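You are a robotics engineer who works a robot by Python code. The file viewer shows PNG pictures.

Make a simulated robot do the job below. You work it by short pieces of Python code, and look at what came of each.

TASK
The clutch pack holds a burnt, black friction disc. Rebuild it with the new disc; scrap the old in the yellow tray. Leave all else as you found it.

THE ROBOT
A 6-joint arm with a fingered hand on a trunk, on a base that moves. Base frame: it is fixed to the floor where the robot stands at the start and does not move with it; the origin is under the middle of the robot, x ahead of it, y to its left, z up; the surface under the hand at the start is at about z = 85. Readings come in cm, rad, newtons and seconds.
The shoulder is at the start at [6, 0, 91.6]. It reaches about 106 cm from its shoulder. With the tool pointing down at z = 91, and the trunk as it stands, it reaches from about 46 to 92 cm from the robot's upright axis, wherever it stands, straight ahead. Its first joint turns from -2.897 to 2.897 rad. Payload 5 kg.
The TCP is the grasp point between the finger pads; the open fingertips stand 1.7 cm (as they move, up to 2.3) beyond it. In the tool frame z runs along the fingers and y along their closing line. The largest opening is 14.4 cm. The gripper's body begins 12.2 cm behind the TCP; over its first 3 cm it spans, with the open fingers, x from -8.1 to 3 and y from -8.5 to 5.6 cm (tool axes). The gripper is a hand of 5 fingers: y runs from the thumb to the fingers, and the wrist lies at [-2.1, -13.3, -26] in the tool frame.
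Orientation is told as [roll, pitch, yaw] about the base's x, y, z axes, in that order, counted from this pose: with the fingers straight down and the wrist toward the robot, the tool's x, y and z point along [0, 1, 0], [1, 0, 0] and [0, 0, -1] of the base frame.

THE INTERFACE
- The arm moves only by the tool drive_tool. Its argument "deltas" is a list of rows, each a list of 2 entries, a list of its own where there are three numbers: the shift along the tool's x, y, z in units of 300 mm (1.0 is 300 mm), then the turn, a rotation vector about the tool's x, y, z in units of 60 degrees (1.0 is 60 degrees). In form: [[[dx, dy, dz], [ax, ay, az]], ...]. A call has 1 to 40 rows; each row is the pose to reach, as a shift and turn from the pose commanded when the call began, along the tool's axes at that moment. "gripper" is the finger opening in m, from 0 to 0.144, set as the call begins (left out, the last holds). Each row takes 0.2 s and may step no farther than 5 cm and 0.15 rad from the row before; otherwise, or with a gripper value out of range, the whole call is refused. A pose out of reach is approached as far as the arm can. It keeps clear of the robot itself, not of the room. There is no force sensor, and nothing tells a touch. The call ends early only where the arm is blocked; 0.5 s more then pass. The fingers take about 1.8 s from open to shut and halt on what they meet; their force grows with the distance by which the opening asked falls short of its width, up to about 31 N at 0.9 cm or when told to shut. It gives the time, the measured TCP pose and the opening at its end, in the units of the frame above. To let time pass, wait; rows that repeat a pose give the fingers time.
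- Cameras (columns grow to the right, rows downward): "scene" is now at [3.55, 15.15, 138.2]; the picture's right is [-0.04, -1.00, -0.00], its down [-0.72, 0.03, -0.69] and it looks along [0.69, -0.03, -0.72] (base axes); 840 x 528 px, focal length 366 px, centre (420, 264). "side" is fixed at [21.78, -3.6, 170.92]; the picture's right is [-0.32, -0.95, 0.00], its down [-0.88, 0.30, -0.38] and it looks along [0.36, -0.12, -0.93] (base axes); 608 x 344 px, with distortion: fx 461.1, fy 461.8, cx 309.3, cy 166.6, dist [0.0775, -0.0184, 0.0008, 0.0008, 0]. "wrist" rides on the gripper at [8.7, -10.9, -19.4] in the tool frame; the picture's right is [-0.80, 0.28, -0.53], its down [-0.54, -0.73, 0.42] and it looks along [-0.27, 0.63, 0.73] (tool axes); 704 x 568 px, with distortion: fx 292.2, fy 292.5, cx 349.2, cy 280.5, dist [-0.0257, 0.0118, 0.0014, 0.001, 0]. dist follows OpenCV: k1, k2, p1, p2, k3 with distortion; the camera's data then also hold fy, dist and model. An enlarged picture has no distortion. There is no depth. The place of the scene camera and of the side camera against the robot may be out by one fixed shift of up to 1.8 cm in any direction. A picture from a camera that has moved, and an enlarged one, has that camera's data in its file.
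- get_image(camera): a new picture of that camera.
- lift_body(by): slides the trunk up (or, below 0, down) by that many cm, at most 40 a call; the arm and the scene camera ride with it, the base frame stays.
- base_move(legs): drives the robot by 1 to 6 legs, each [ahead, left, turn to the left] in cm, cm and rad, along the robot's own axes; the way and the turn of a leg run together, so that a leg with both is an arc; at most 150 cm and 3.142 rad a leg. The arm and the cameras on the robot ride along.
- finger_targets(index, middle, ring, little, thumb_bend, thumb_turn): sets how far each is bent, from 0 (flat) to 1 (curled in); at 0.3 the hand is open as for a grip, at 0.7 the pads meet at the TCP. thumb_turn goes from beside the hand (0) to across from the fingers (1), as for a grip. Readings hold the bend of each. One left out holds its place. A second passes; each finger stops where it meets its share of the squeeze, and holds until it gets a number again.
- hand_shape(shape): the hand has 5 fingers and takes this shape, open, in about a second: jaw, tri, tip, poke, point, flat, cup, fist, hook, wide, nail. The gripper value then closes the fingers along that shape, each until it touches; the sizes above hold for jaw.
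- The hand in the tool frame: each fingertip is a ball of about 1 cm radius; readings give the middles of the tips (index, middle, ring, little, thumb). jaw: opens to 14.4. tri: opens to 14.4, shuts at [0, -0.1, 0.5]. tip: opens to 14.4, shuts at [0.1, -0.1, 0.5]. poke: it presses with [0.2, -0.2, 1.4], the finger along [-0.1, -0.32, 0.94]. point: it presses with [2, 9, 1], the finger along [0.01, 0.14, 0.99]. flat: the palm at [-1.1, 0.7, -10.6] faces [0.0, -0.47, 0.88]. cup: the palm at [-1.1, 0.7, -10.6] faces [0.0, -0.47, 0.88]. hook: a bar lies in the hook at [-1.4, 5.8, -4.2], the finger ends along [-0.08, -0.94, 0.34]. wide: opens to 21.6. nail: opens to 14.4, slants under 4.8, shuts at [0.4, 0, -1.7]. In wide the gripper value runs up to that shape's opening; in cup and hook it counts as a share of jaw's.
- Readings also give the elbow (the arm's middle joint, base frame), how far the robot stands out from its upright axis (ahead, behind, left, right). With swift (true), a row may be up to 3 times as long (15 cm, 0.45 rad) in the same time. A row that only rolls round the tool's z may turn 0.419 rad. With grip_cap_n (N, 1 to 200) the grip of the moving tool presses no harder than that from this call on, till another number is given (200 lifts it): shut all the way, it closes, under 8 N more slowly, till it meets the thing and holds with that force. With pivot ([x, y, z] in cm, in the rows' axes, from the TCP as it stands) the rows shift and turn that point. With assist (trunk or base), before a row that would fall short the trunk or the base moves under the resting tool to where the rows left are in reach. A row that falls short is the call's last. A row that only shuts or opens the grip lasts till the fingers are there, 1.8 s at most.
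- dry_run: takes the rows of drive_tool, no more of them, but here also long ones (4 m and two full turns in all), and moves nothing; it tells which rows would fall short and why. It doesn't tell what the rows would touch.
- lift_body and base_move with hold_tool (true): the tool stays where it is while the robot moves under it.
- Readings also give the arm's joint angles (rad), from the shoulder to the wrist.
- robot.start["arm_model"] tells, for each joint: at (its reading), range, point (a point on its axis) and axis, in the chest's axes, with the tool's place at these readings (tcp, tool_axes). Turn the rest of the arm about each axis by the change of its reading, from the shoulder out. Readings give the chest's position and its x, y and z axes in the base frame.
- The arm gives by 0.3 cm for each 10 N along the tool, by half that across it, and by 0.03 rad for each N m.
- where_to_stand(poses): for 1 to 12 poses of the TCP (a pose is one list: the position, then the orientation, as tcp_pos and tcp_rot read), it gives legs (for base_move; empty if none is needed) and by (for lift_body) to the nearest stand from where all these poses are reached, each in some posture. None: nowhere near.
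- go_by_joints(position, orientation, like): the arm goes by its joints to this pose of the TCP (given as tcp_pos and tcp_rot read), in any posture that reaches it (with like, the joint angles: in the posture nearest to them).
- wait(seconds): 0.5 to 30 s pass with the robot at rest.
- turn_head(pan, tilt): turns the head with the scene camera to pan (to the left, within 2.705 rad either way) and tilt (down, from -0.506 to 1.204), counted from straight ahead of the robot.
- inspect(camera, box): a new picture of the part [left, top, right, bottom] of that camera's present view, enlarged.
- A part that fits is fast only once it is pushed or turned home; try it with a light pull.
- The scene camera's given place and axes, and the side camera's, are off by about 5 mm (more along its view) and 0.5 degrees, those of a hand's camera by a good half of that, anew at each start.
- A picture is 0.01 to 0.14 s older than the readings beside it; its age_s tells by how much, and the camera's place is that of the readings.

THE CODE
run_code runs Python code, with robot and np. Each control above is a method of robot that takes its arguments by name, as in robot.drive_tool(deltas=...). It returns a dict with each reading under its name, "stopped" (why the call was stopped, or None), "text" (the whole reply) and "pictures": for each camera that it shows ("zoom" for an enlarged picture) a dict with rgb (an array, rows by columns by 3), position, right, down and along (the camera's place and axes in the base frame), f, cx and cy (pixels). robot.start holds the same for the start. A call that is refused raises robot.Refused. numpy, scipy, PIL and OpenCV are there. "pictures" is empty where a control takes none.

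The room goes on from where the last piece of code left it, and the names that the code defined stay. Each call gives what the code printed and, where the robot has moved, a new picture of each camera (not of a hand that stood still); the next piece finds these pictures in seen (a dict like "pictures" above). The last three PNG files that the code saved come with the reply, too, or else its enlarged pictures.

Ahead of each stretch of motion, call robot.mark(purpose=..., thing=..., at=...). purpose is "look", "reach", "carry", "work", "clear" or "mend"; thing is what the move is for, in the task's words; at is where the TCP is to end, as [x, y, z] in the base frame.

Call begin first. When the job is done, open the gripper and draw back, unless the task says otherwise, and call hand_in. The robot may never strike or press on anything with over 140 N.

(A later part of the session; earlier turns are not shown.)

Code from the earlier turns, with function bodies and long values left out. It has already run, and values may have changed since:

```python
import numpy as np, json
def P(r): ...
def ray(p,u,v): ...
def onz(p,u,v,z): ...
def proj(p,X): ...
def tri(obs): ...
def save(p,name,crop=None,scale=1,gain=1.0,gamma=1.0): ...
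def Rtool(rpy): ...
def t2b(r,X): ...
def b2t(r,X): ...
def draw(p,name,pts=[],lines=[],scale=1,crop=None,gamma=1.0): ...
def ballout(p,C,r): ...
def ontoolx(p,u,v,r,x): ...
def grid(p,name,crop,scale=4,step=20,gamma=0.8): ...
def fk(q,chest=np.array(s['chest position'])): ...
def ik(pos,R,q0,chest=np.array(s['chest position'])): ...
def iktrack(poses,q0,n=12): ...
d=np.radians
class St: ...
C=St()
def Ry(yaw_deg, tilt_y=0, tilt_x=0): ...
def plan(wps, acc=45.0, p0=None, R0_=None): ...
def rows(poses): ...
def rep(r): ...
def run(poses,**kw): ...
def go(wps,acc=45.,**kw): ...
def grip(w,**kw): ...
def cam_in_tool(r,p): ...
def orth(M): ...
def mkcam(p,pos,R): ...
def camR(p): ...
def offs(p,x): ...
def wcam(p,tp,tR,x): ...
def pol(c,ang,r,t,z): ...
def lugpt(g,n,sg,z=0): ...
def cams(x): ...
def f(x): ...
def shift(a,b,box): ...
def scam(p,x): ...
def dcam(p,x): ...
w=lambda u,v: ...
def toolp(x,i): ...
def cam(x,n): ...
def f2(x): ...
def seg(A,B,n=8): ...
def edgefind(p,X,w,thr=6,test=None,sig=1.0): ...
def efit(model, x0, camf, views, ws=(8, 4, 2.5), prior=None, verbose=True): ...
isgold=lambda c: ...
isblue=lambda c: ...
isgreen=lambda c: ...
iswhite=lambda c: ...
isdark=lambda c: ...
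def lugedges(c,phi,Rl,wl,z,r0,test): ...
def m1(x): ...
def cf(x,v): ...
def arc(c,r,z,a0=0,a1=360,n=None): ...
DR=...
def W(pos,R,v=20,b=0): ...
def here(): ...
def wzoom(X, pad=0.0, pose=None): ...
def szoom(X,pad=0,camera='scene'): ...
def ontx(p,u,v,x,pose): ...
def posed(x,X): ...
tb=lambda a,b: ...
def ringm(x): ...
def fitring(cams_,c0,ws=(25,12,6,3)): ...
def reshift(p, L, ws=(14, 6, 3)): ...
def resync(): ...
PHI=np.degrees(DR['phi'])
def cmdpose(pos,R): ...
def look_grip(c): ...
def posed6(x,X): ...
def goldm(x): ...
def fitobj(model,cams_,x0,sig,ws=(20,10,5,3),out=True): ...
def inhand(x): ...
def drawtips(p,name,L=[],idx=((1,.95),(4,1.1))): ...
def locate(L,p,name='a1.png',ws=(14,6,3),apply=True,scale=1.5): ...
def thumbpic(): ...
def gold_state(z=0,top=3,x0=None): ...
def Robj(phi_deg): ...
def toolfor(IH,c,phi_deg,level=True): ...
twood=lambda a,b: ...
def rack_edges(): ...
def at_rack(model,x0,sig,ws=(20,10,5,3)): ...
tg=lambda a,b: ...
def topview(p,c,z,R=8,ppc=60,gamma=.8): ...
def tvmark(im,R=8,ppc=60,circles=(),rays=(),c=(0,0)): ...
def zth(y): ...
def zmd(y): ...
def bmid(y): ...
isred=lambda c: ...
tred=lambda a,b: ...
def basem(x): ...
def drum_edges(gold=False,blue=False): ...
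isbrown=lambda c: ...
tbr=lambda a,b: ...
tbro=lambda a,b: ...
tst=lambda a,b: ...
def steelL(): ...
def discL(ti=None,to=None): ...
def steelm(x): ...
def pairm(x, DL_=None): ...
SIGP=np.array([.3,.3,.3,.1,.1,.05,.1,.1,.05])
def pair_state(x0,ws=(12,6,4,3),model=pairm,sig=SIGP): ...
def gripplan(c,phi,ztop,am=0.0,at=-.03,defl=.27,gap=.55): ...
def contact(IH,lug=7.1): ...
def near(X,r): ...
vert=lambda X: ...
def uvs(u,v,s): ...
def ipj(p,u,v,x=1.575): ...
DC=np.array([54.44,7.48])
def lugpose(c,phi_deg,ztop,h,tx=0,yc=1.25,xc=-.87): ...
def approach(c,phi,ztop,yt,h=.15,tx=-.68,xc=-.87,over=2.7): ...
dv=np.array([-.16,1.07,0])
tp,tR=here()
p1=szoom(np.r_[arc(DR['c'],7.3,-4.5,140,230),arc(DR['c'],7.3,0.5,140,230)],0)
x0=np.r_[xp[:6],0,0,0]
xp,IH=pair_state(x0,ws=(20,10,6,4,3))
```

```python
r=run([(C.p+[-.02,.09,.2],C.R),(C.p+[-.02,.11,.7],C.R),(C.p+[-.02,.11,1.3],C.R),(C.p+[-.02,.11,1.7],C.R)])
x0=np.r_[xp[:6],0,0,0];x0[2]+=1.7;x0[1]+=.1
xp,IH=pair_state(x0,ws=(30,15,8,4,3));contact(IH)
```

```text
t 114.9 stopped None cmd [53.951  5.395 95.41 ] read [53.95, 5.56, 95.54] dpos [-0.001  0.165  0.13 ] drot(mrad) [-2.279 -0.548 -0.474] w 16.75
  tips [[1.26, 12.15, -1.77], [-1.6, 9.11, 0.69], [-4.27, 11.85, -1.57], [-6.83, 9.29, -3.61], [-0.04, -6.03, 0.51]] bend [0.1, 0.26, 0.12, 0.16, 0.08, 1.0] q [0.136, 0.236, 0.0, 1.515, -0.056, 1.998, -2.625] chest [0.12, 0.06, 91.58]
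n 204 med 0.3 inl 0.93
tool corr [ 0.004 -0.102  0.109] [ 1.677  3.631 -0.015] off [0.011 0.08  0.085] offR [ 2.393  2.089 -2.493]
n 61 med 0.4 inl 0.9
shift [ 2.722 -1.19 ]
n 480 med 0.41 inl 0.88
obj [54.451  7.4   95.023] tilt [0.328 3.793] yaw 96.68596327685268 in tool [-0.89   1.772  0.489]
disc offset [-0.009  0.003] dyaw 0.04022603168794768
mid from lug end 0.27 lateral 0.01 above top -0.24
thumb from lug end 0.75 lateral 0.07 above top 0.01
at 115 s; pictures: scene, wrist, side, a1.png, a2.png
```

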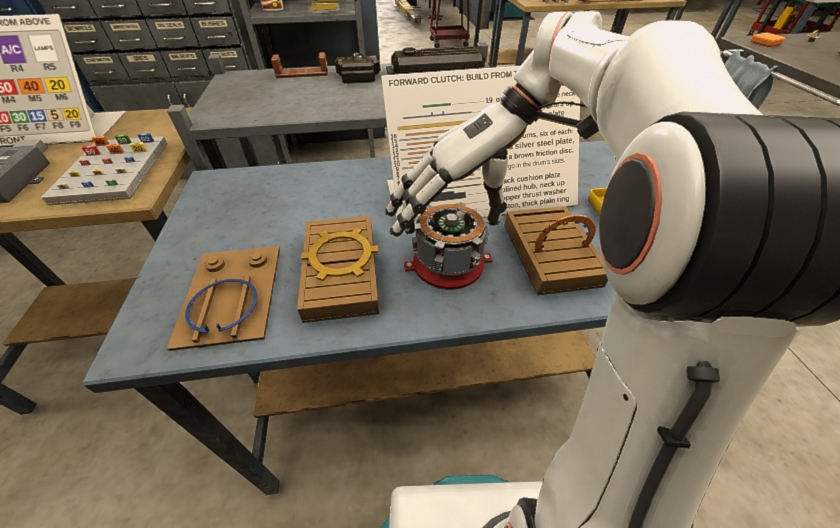

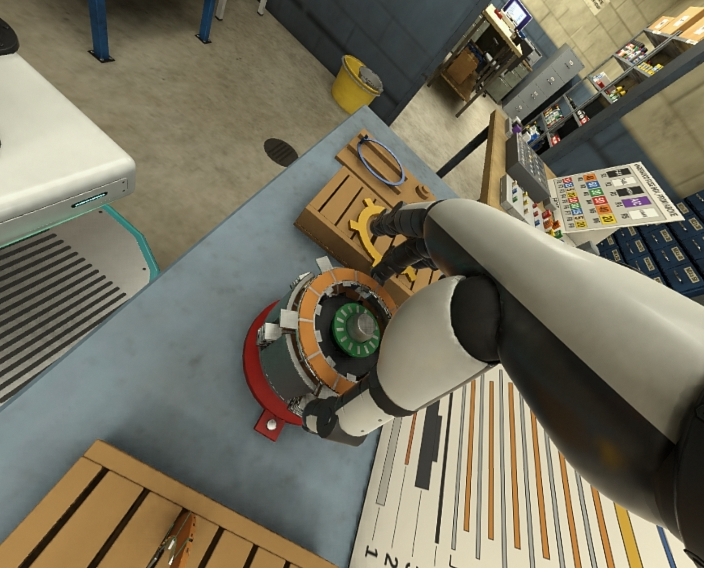

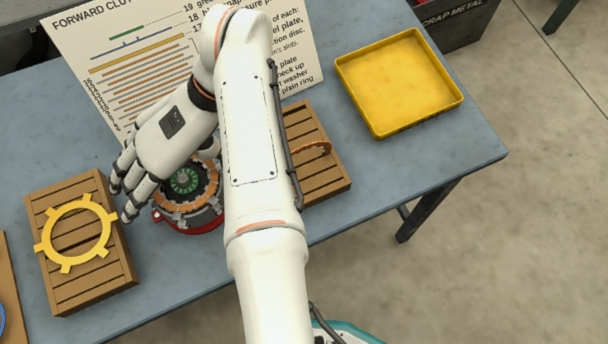

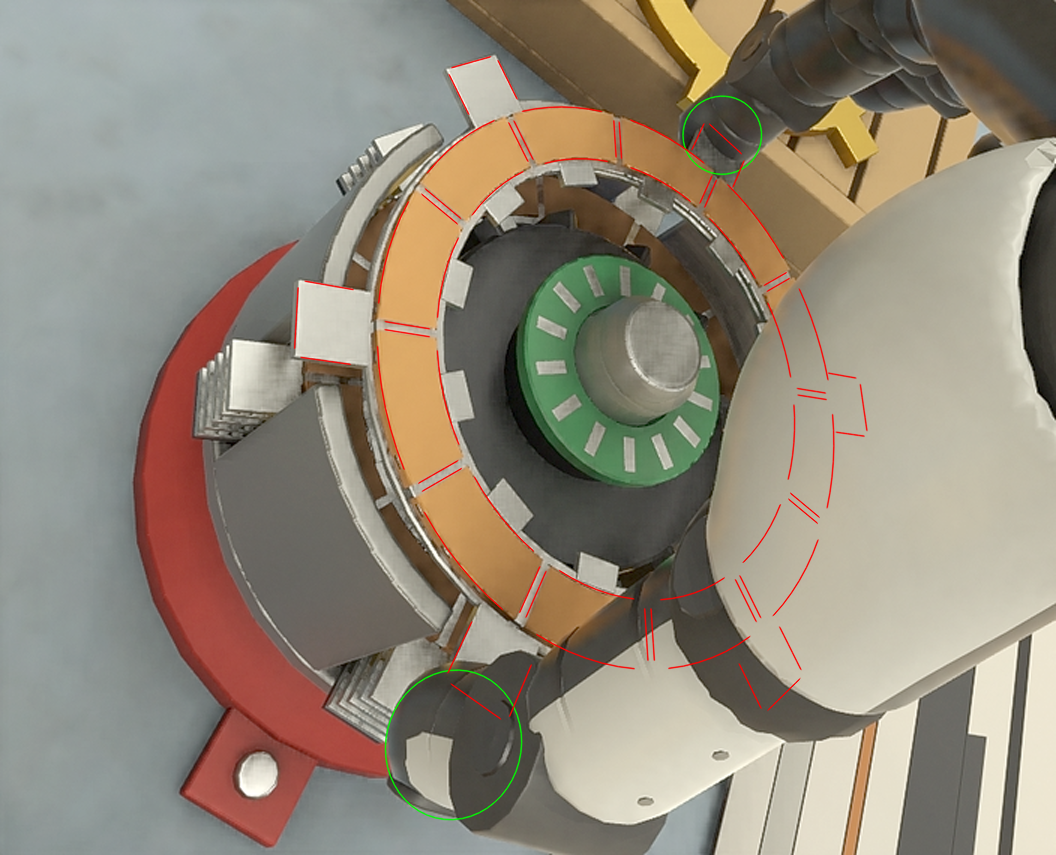

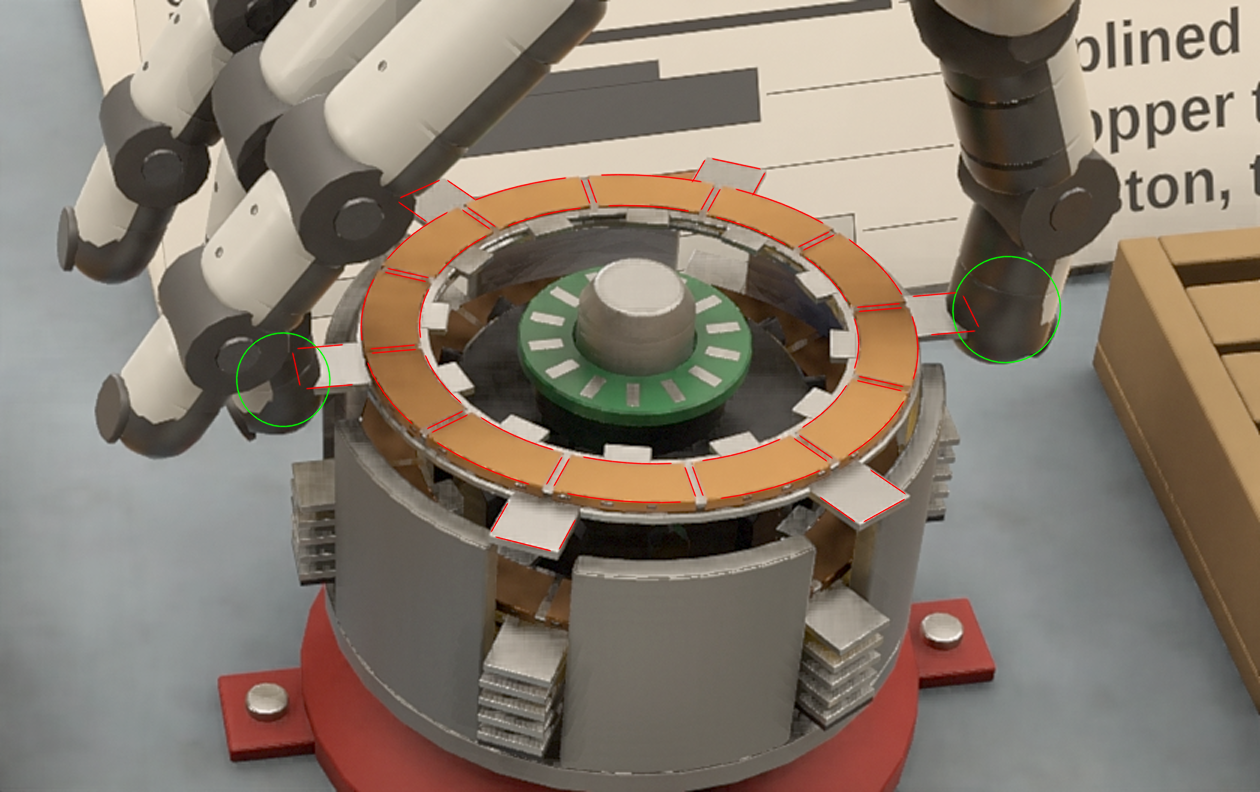

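```python
r=run([(C.p+[0,.02,.25],C.R),(C.p+[0,.03,.75],C.R),(C.p+[0,.03,1.0],C.R)])
x0=np.r_[xp[:6],0,0,0];x0[2]+=1.0
xp,IH=pair_state(x0,ws=(40,20,10,5,3));contact(IH)
```

```text
t 115.8 stopped None cmd [53.951  5.425 96.41 ] read [53.95, 5.53, 96.52] dpos [-0.001  0.105  0.11 ] drot(mrad) [-2.712  1.405 -0.465] w 16.75
  tips [[1.26, 12.15, -1.77], [-1.6, 9.11, 0.69], [-4.27, 11.85, -1.57], [-6.83, 9.29, -3.61], [-0.04, -6.03, 0.51]] bend [0.1, 0.26, 0.12, 0.16, 0.08, 1.0] q [0.134, 0.234, 0.0, 1.494, -0.068, 2.026, -2.623] chest [0.12, 0.07, 91.58]
n 208 med 0.34 inl 0.94
tool corr [-0.019  0.061 -0.021] [2.909 2.189 0.022] off [-0.008  0.14   0.064] offR [ 3.196  2.601 -2.442]
n 59 med 0.5 inl 0.83
shift [ 3.002 -1.354]
n 487 med 0.37 inl 0.9
obj [54.436  7.507 95.989] tilt [0.448 3.326] yaw 96.69295762275776 in tool [-0.897  1.786  0.504]
disc offset [-0.011  0.003] dyaw 0.03212944511246371
mid from lug end 0.26 lateral 0.02 above top -0.23
thumb from lug end 0.76 lateral 0.08 above top 0.03
at 116 s; pictures: scene, wrist, side, a1.png, a2.png
```

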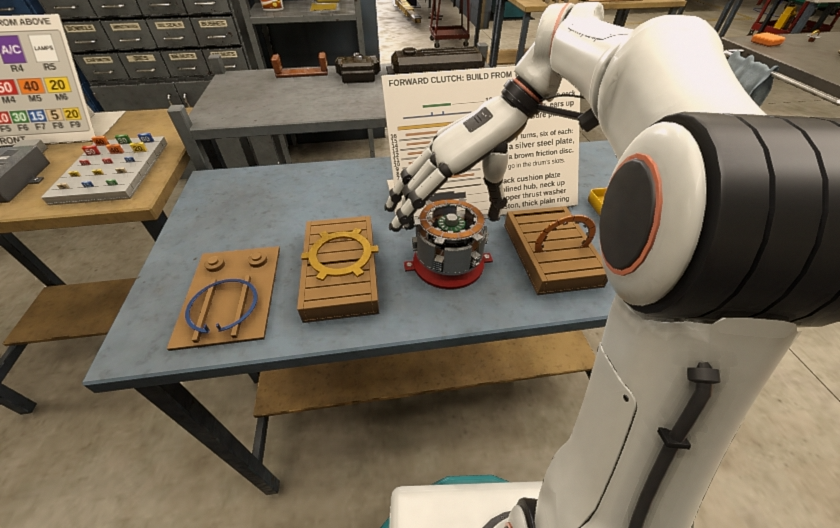

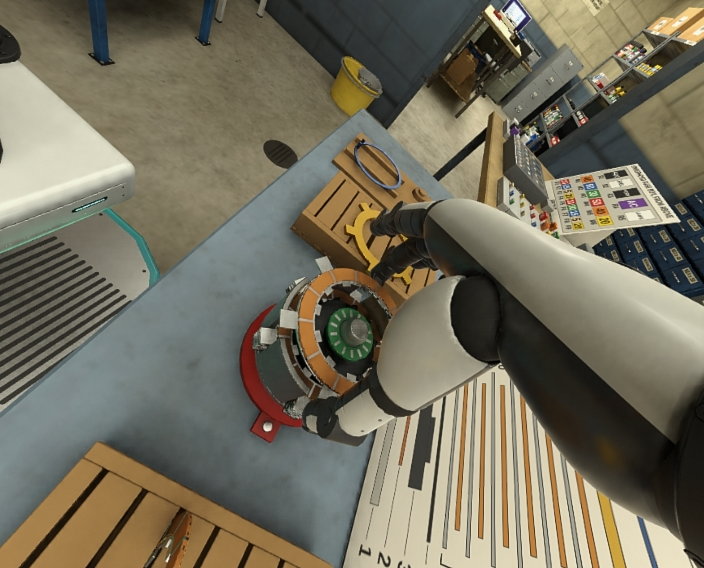

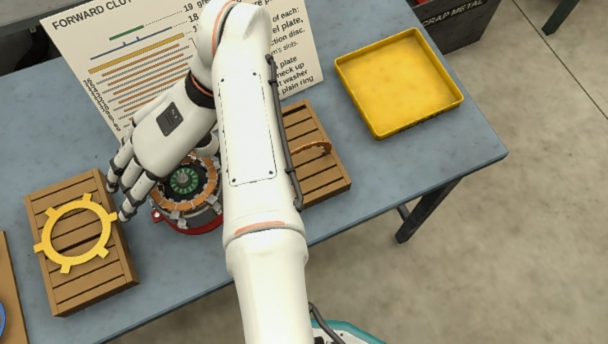

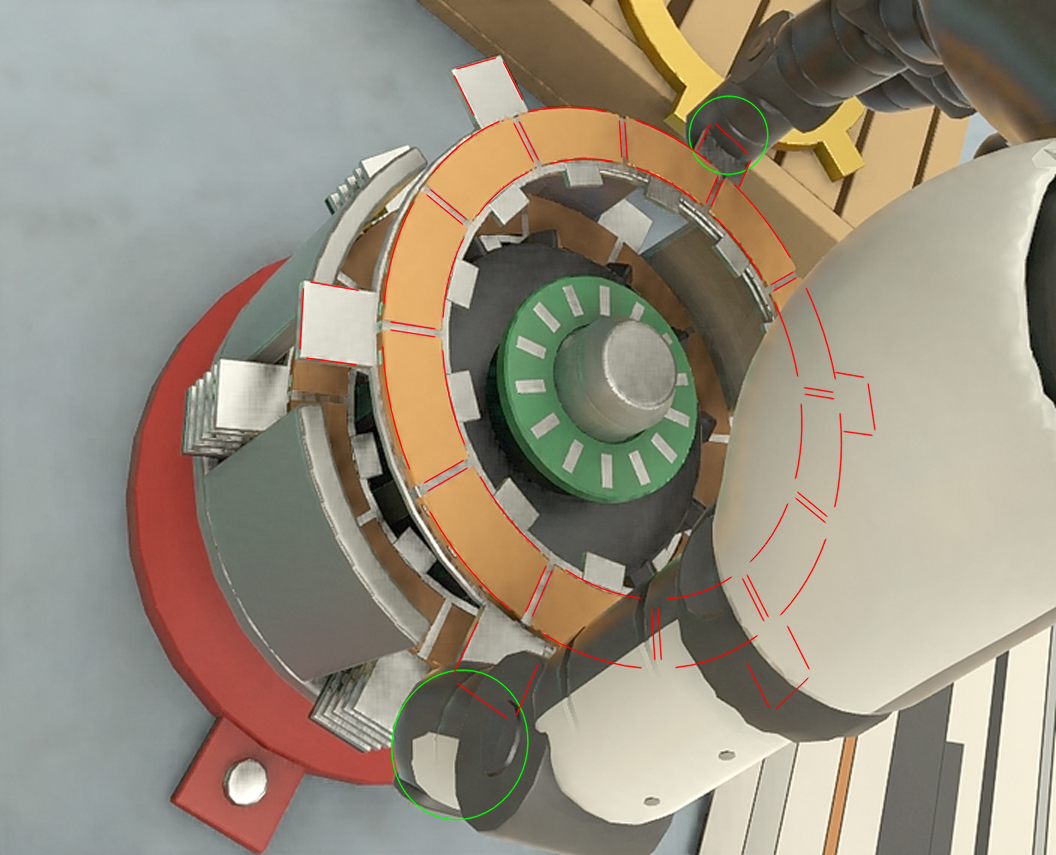

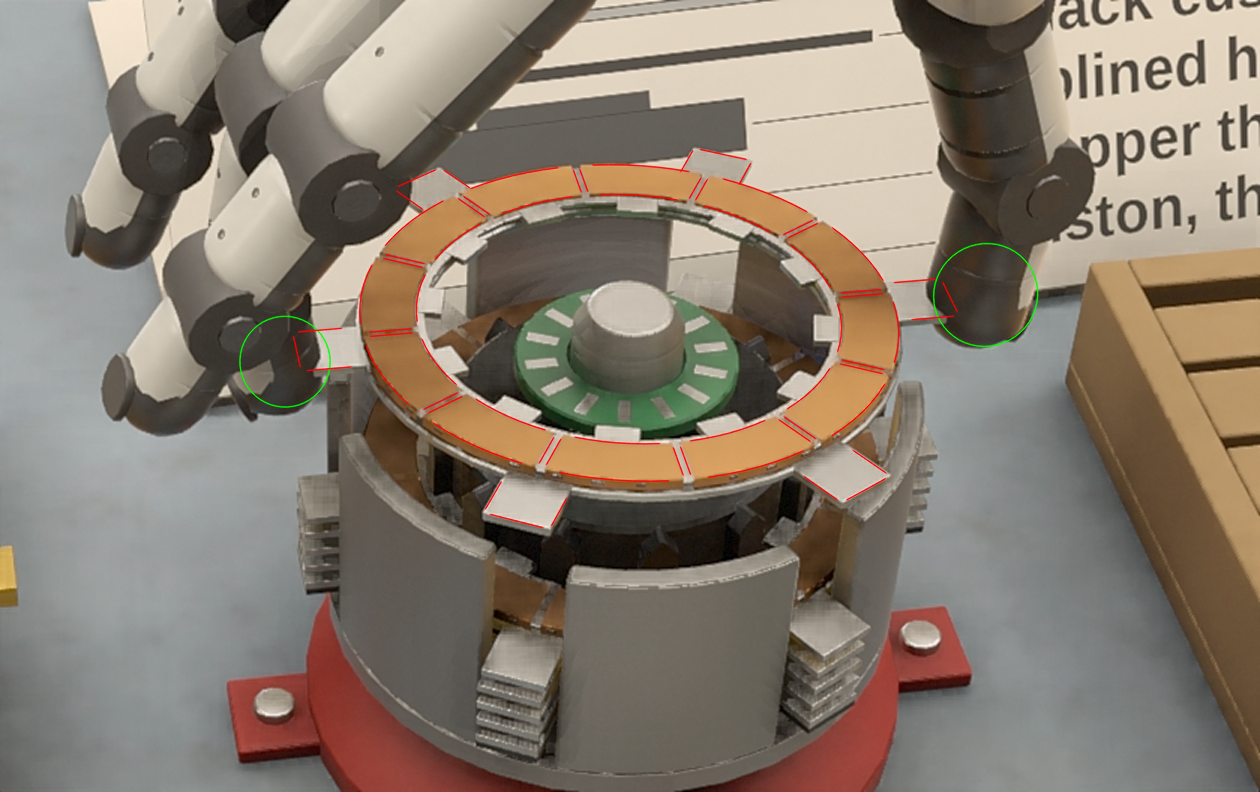

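```python
GC=np.array([53.47,27.85]);PH6=96.3-14
t1,R1=toolfor(IH,[DC[0],DC[1]+.3,98.5],PHI)
t2,R2=toolfor(IH,[53.5,28.25,98.3],PH6)
t3,R3=toolfor(IH,[53.5,28.25,90.7],PH6)
wp=[W(t1,R1,12,1.0),W(t2,R2,18,4.0),W(t3,R3,12)]
ps=plan(wp,30);print(len(ps));print(robot.dry_run(deltas=rows(ps))['text'][:400])
tp,tR=here();print([np.round(p+C.off+R@np.array(C.last['fingertips'][4]),1) for p,R in ps])
```

```text
13
every row is in reach
fingertips at the last pose, as now bent (base frame): [[51.4, 38.7, 92.8], [54.4, 35.5, 90.5], [57.0, 38.3, 92.9], [59.3, 35.6, 95.1], [52.4, 20.5, 90.8]]
[array([55.3, -0.2, 96.5]), array([55.3, -0. , 98. ]), array([55.1,  1.2, 98.5]), array([54.8,  3.3, 98.5]), array([54.4,  6.5, 98.5]), array([53.9, 10. , 98.5]), array([53.4, 13.5, 98.4]), array([52.9, 16.6, 98.4]), array([52.6, 19.1, 97.7]), array([52.4, 20.4, 95.5]), array([52.4, 20.5, 93. ]), array([52.4, 20.5, 91.3]), array([52.4, 20.5, 90.7])]
at 116 s; pictures: scene, wrist, side
```

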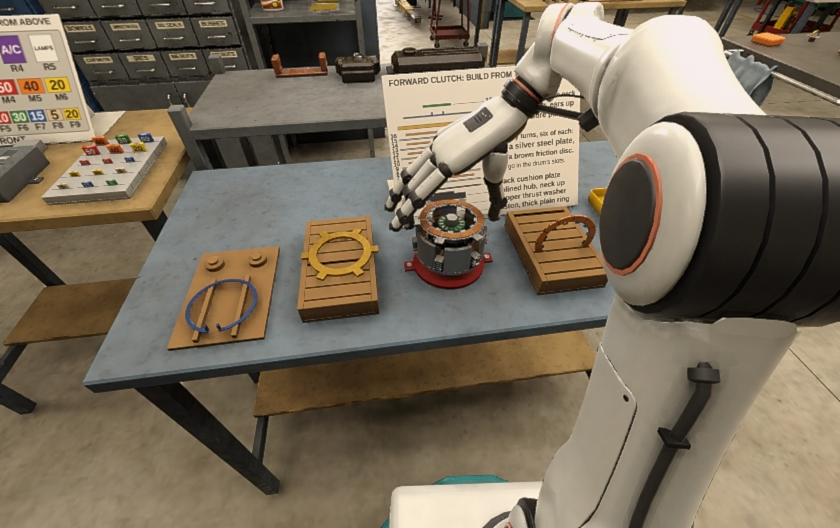

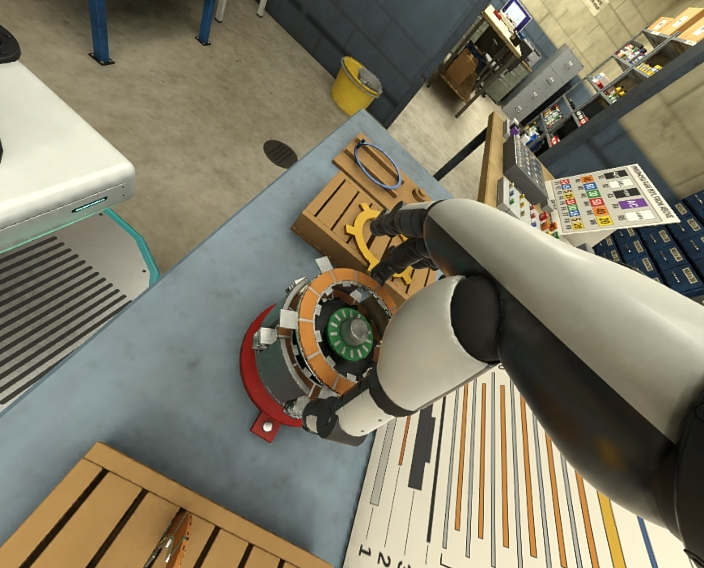

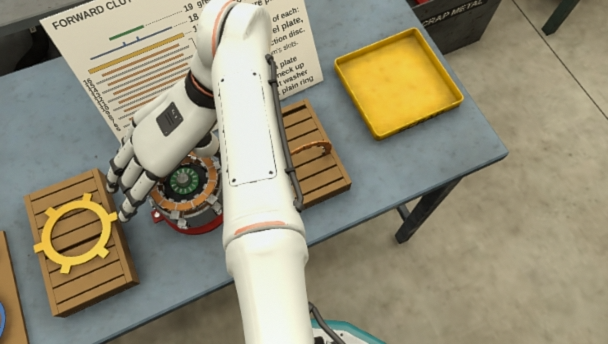

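```python
robot.mark(purpose='carry',thing='top steel plate with friction disc',at=[float(v) for v in t3-[0,0,.9]])
r=run(ps)
xp,IH=at_rack(pairm,np.r_[53.5,28.25,90.7,0,0,d(PH6),0,0,0],SIGP,ws=(25,12,6,3));contact(IH);print(xp[6:])
```

```text
t 118.8 stopped None cmd [52.521 26.362 91.107] read [52.29, 26.49, 91.16] dpos [-0.231  0.128  0.053] drot(mrad) [-2.787  0.929  2.822] w 16.75
  tips [[1.26, 12.15, -1.77], [-1.6, 9.11, 0.69], [-4.27, 11.85, -1.57], [-6.83, 9.29, -3.61], [-0.04, -6.03, 0.51]] bend [0.1, 0.26, 0.12, 0.16, 0.08, 1.0] q [-0.283, 0.117, 0.0, 1.759, 0.302, 1.29, -1.901] chest [0.1, 0.15, 91.56]
n 123 med 0.09 inl 0.98
tool corr [-0.183  0.024 -0.008] [-0.169 -0.526 -0.794] off [-0.191  0.164  0.057] offR [ 0.043 -0.598  0.028]
n 107 med 0.43 inl 0.87
shift [ 1.387 -0.573]
n 439 med 0.51 inl 0.91
obj [53.254 28.172 90.828] tilt [-0.277 -0.577] yaw 82.49123732873744 in tool [-0.849  1.68   0.365]
mid from lug end 0.37 lateral -0.03 above top -0.36
thumb from lug end 0.65 lateral 0.04 above top -0.11
[ 0.005  0.008 -0.002]
at 119 s; pictures: scene, wrist, side, a1.png, a2.png
```

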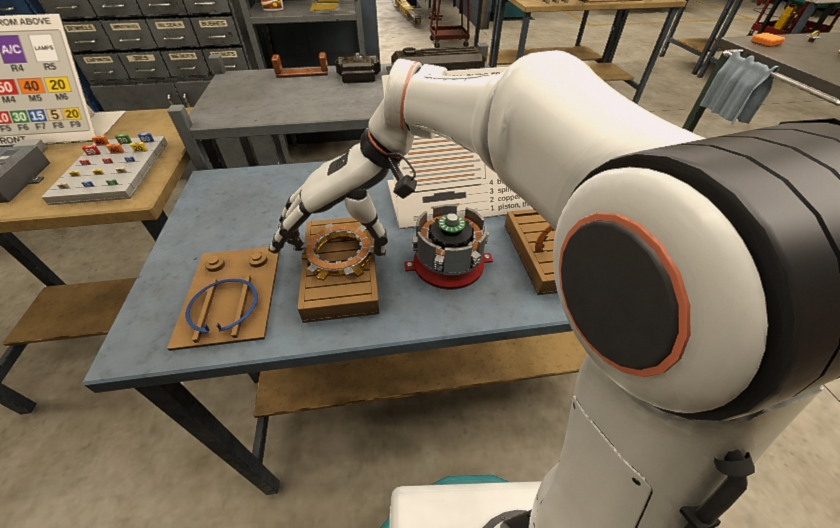

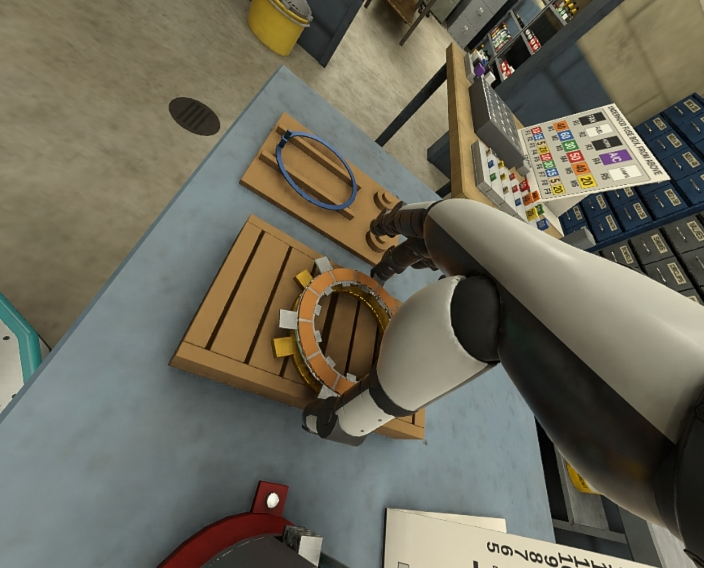

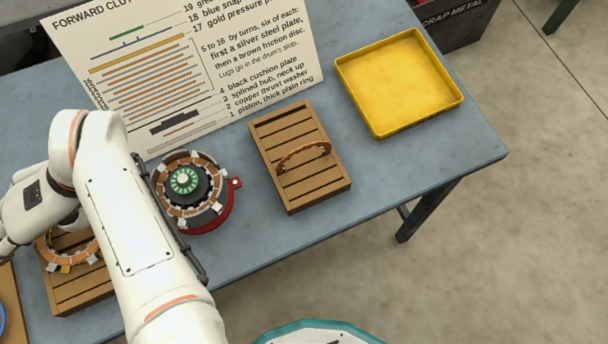

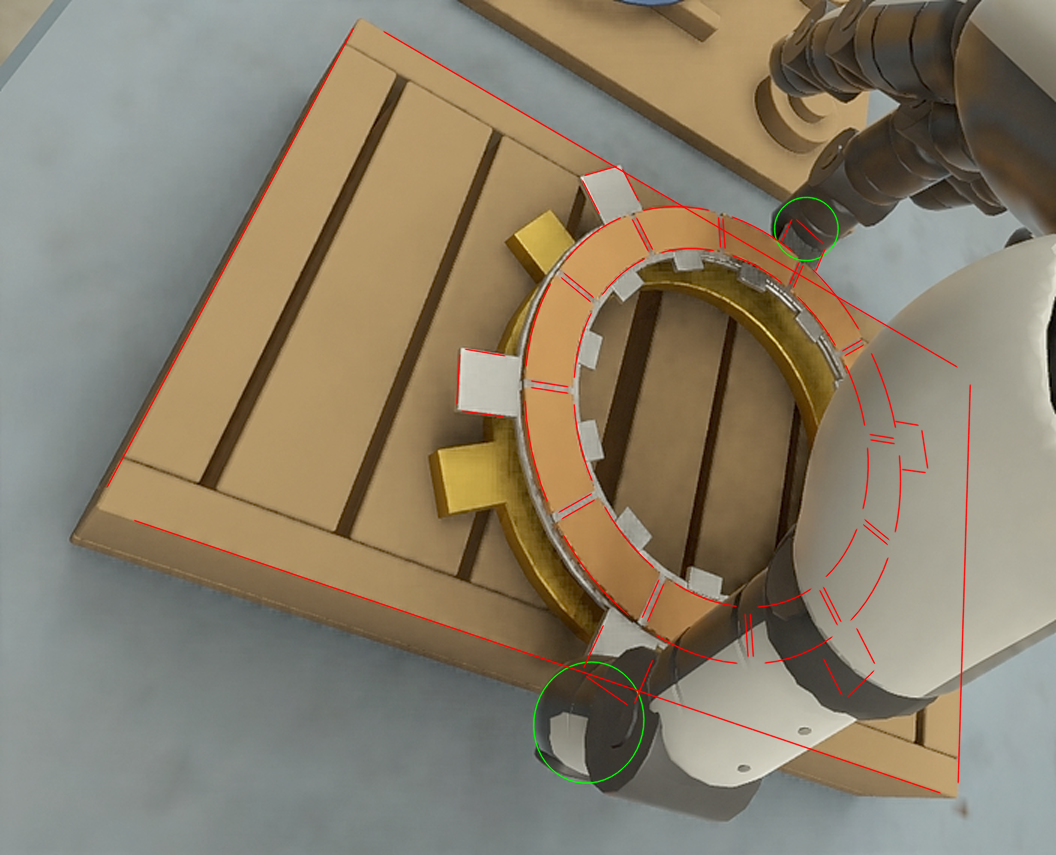

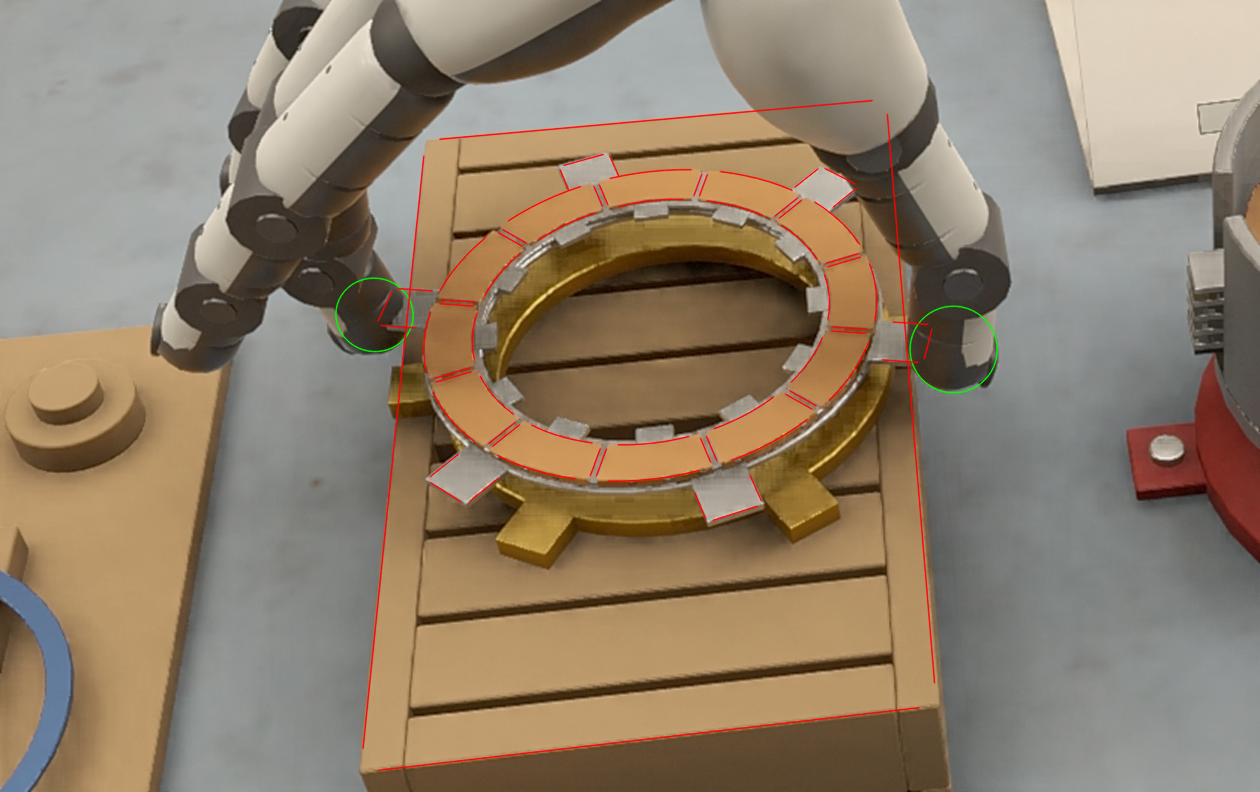

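```python
dv=np.array([.17,.17,-.97])
r=run([(C.p+dv*s,C.R) for s in(.35,.8,1.0)])
robot.mark(purpose='clear',thing='top steel plate with friction disc',at=[float(v) for v in here()[0]])
rep(robot.finger_targets(middle=0.195))
xp,IH=at_rack(pairm,np.r_[53.45,28.5,89.7,0,0,d(PH6),0,0,0],SIGP,ws=(25,12,6,3));contact(IH);print(xp[6:]);P6=xp.copy()
```

```text
t 120.4 stopped None cmd [52.691 26.532 90.137] read [52.48, 26.69, 90.27] dpos [-0.211  0.158  0.133] drot(mrad) [-2.787  0.929  2.822] w 16.75
  tips [[1.26, 12.15, -1.77], [-1.6, 9.11, 0.69], [-4.27, 11.85, -1.57], [-6.83, 9.29, -3.61], [-0.04, -6.03, 0.51]] bend [0.1, 0.26, 0.12, 0.16, 0.08, 1.0] q [-0.286, 0.133, 0.0, 1.766, 0.316, 1.267, -1.904] chest [0.1, 0.15, 91.55]
t 121.4 stopped None cmd [52.691 26.532 90.137] read [52.47, 26.68, 90.32] dpos [-0.221  0.148  0.183] drot(mrad) [-1.787  0.898  2.822] w 16.74
  tips [[1.26, 12.15, -1.77], [-1.62, 10.92, 0.09], [-4.27, 11.85, -1.57], [-6.83, 9.29, -3.61], [-0.06, -6.04, 0.52]] bend [0.1, 0.19, 0.12, 0.16, 0.12, 1.0] q [-0.284, 0.131, 0.0, 1.766, 0.318, 1.267, -1.906] chest [0.1, 0.14, 91.56]
n 129 med 0.11 inl 0.99
tool corr [0.093 0.049 0.034] [-0.674 -1.09  -0.265] off [-0.098  0.214  0.091] offR [ 0.537 -1.195  0.559]
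n 107 med 0.48 inl 0.89
shift [ 1.401 -0.517]
n 462 med 0.46 inl 0.93
obj [53.555 28.719 89.697] tilt [-0.158  0.119] yaw 82.9205021921768 in tool [-0.866  2.01   0.558]
mid from lug end 1.84 lateral 0.09 above top 0.42
thumb from lug end 0.99 lateral 0.07 above top 0.07
[ 0.     0.006 -0.002]
at 121 s; pictures: scene, wrist, side, a1.png, a2.png
```

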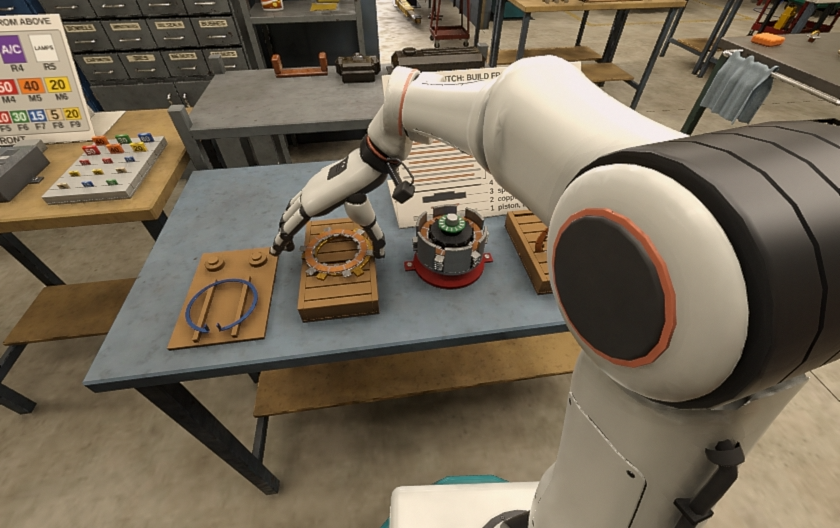

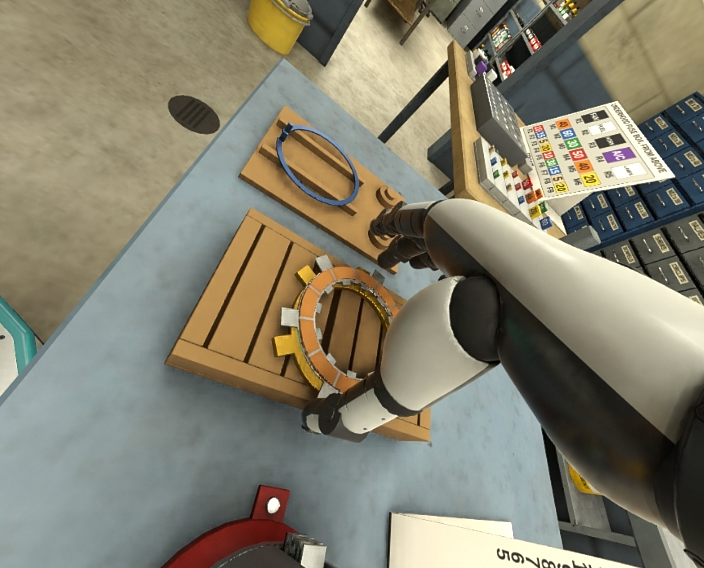

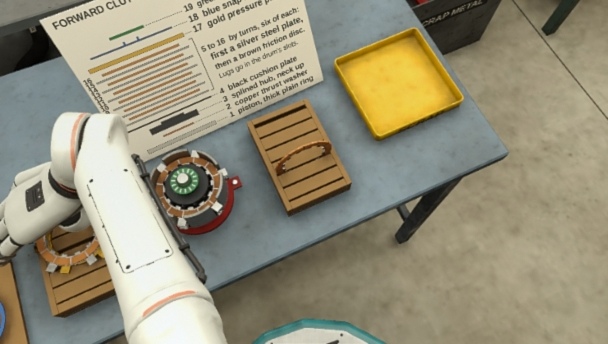

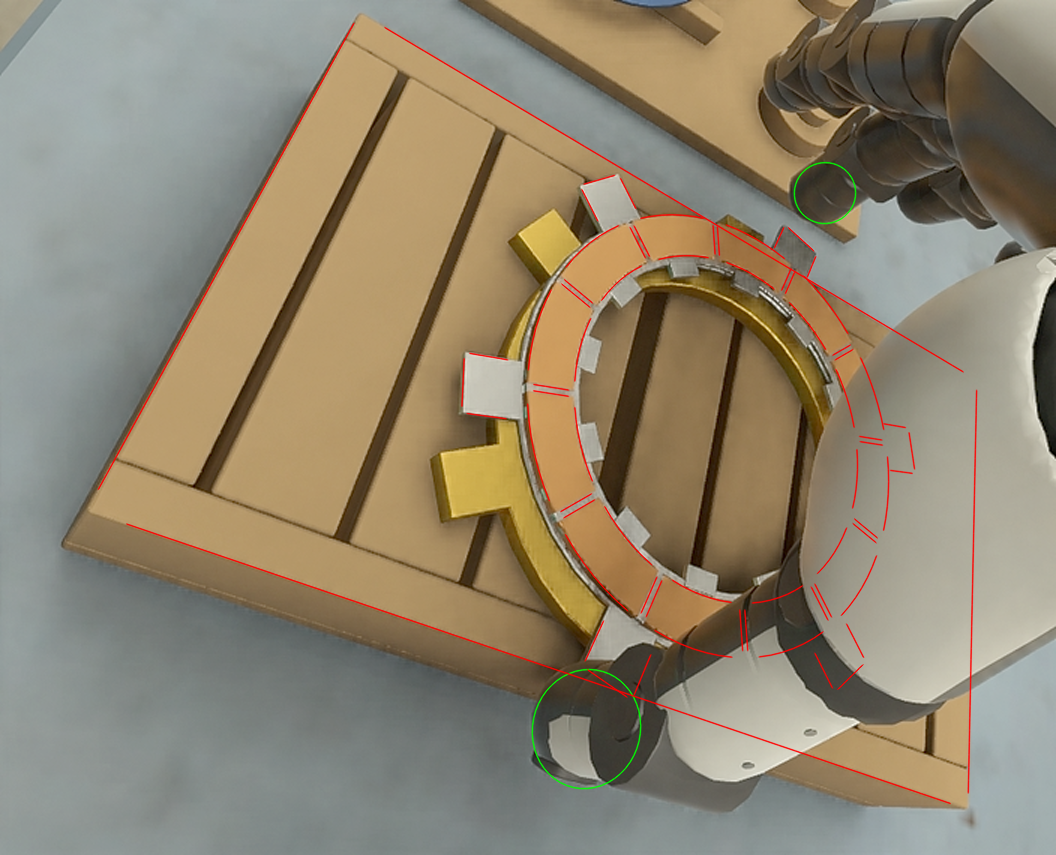

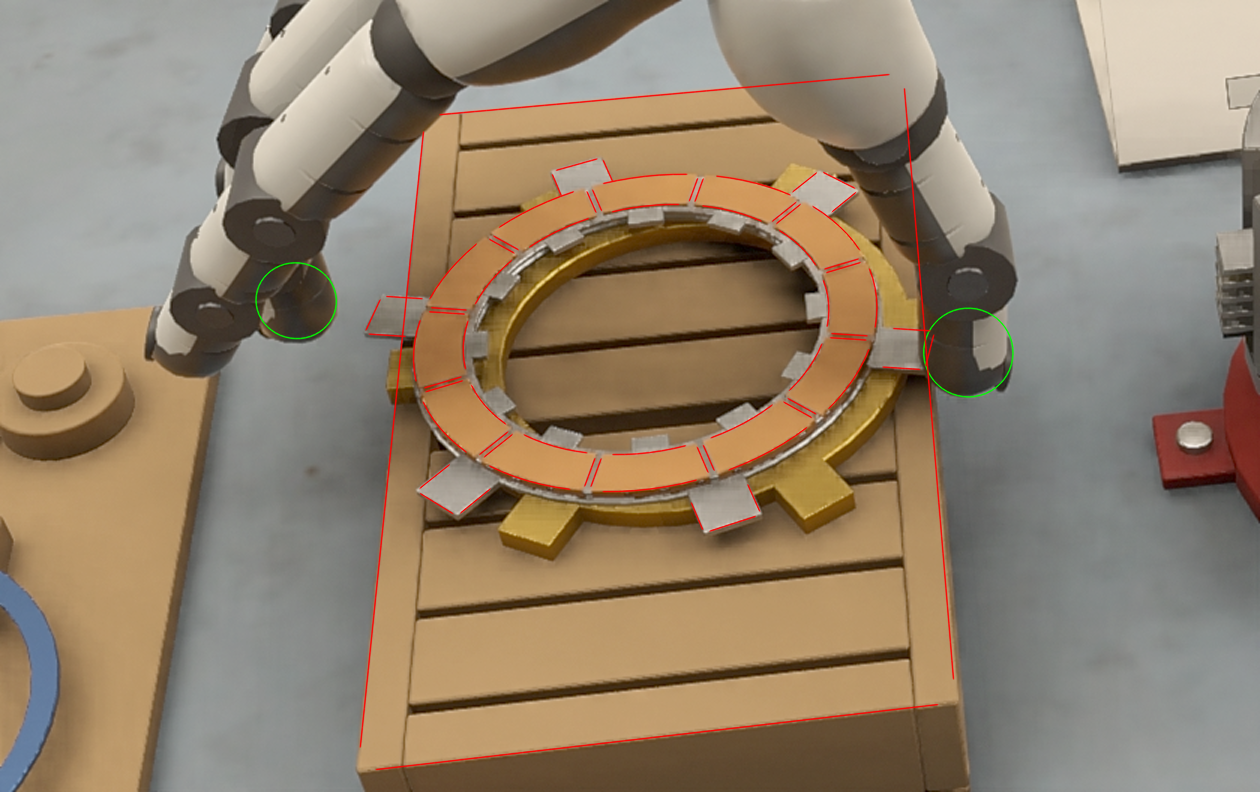

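```python
def udir(phi): return np.array([np.cos(d(phi)),np.sin(d(phi)),0.])
def backoff(phi,up=3.0,back=.5):
    tp,tR=here();u=udir(phi)
    return go([W(tp-u*back+[0,0,.25],tR,6,.3),W(tp-u*back+[0,0,up],tR,14)],acc=50)
def openhand(): rep(robot.finger_targets(index=0.10,middle=0.195,ring=0.12,little=0.15));return C.last['fingertips'][4][1]
def descend(c,phi,ztop,yt,h=.2,tx=-1.1,off=(-.05,.17,.08)):
    (pre,R),(tch,_),(fin,_)=approach(c,phi,ztop,yt,h=h,tx=tx)
    C.off=np.array(off);tp,tR=here()
    wp=[W(pre+[0,0,2.6],R,14,1.0)] if tp[2]>pre[2]+3.5 else []
    go(wp+[W(pre+[0,0,.1],R,9,.25),W(tch,R,3)],acc=32);return fin
backoff(PH6)
(pre,R),_,(fin,_)=approach(DC,PHI,92.0,-5.5,h=.2,tx=-1.1)
robot.mark(purpose='reach',thing='second steel plate with friction disc',at=[float(v) for v in fin])
tp,tR=here()
go([W([tp[0],tp[1]-1,98.6],tR,20,3),W([pre[0],pre[1],98.6],R,24)],acc=50,gripper=.084)
yt=openhand()
xp,IH=pair_state(np.r_[DC[0],DC[1],92.0,0,0,d(PHI),0,0,0],ws=(20,12,6,4,3));print(yt)
```

```text
t 122.5 stopped None cmd [52.624 26.036 93.137] read [52.53, 26.09, 93.25] dpos [-0.094  0.054  0.113] drot(mrad) [-1.787  0.898  2.822] w 16.73
  tips [[1.26, 12.15, -1.77], [-1.59, 10.83, 0.07], [-4.27, 11.85, -1.57], [-6.83, 9.29, -3.61], [-0.06, -6.04, 0.52]] bend [0.1, 0.19, 0.12, 0.16, 0.11, 1.0] q [-0.274, 0.108, 0.0, 1.721, 0.272, 1.34, -1.895] chest [0.09, 0.14, 91.55]
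t 124.6 stopped None cmd [54.189  4.072 98.509] read [54.14, 4.12, 98.72] dpos [-0.049  0.048  0.211] drot(mrad) [ 5.231 -0.201 -5.438] w 8.31
  tips [[0.92, 5.16, 0.52], [-1.65, 5.27, 0.51], [-3.86, 5.32, -0.01], [-5.99, 5.53, -1.68], [-0.02, -5.3, 0.39]] bend [0.47, 0.47, 0.47, 0.47, 0.47, 1.0] q [0.173, 0.25, 0.0, 1.429, -0.106, 2.124, -2.669] chest [0.07, -0.03, 91.59]
t 125.8 stopped None cmd [54.189  4.072 98.509] read [54.12, 4.13, 98.71] dpos [-0.069  0.058  0.201] drot(mrad) [ 1.11  -0.053 -7.415] w 14.15
  tips [[1.17, 10.31, -0.67], [-1.59, 10.15, 0.16], [-4.16, 10.53, -1.08], [-6.68, 9.01, -3.34], [-0.02, -5.3, 0.39]] bend [0.21, 0.23, 0.19, 0.2, 0.48, 0.99] q [0.169, 0.25, 0.0, 1.428, -0.112, 2.124, -2.665] chest [0.06, -0.02, 91.6]
n 262 med 0.38 inl 0.94
tool corr [ 0.148 -0.198 -0.027] [ 0.888  3.891 -0.036] off [0.05  0.016 0.063] offR [ 4.984  2.852 -9.459]
n 117 med 0.37 inl 0.95
shift [ 3.044 -1.232]
n 400 med 0.3 inl 0.94
obj [54.408  7.441 91.996] tilt [-0.097  0.212] yaw 96.8318572036479 in tool [-0.859  3.091  6.651]
disc offset [-0.003 -0.011] dyaw -0.0764333670244304
-5.3
at 126 s; pictures: scene, wrist, side, a1.png, a2.png
```

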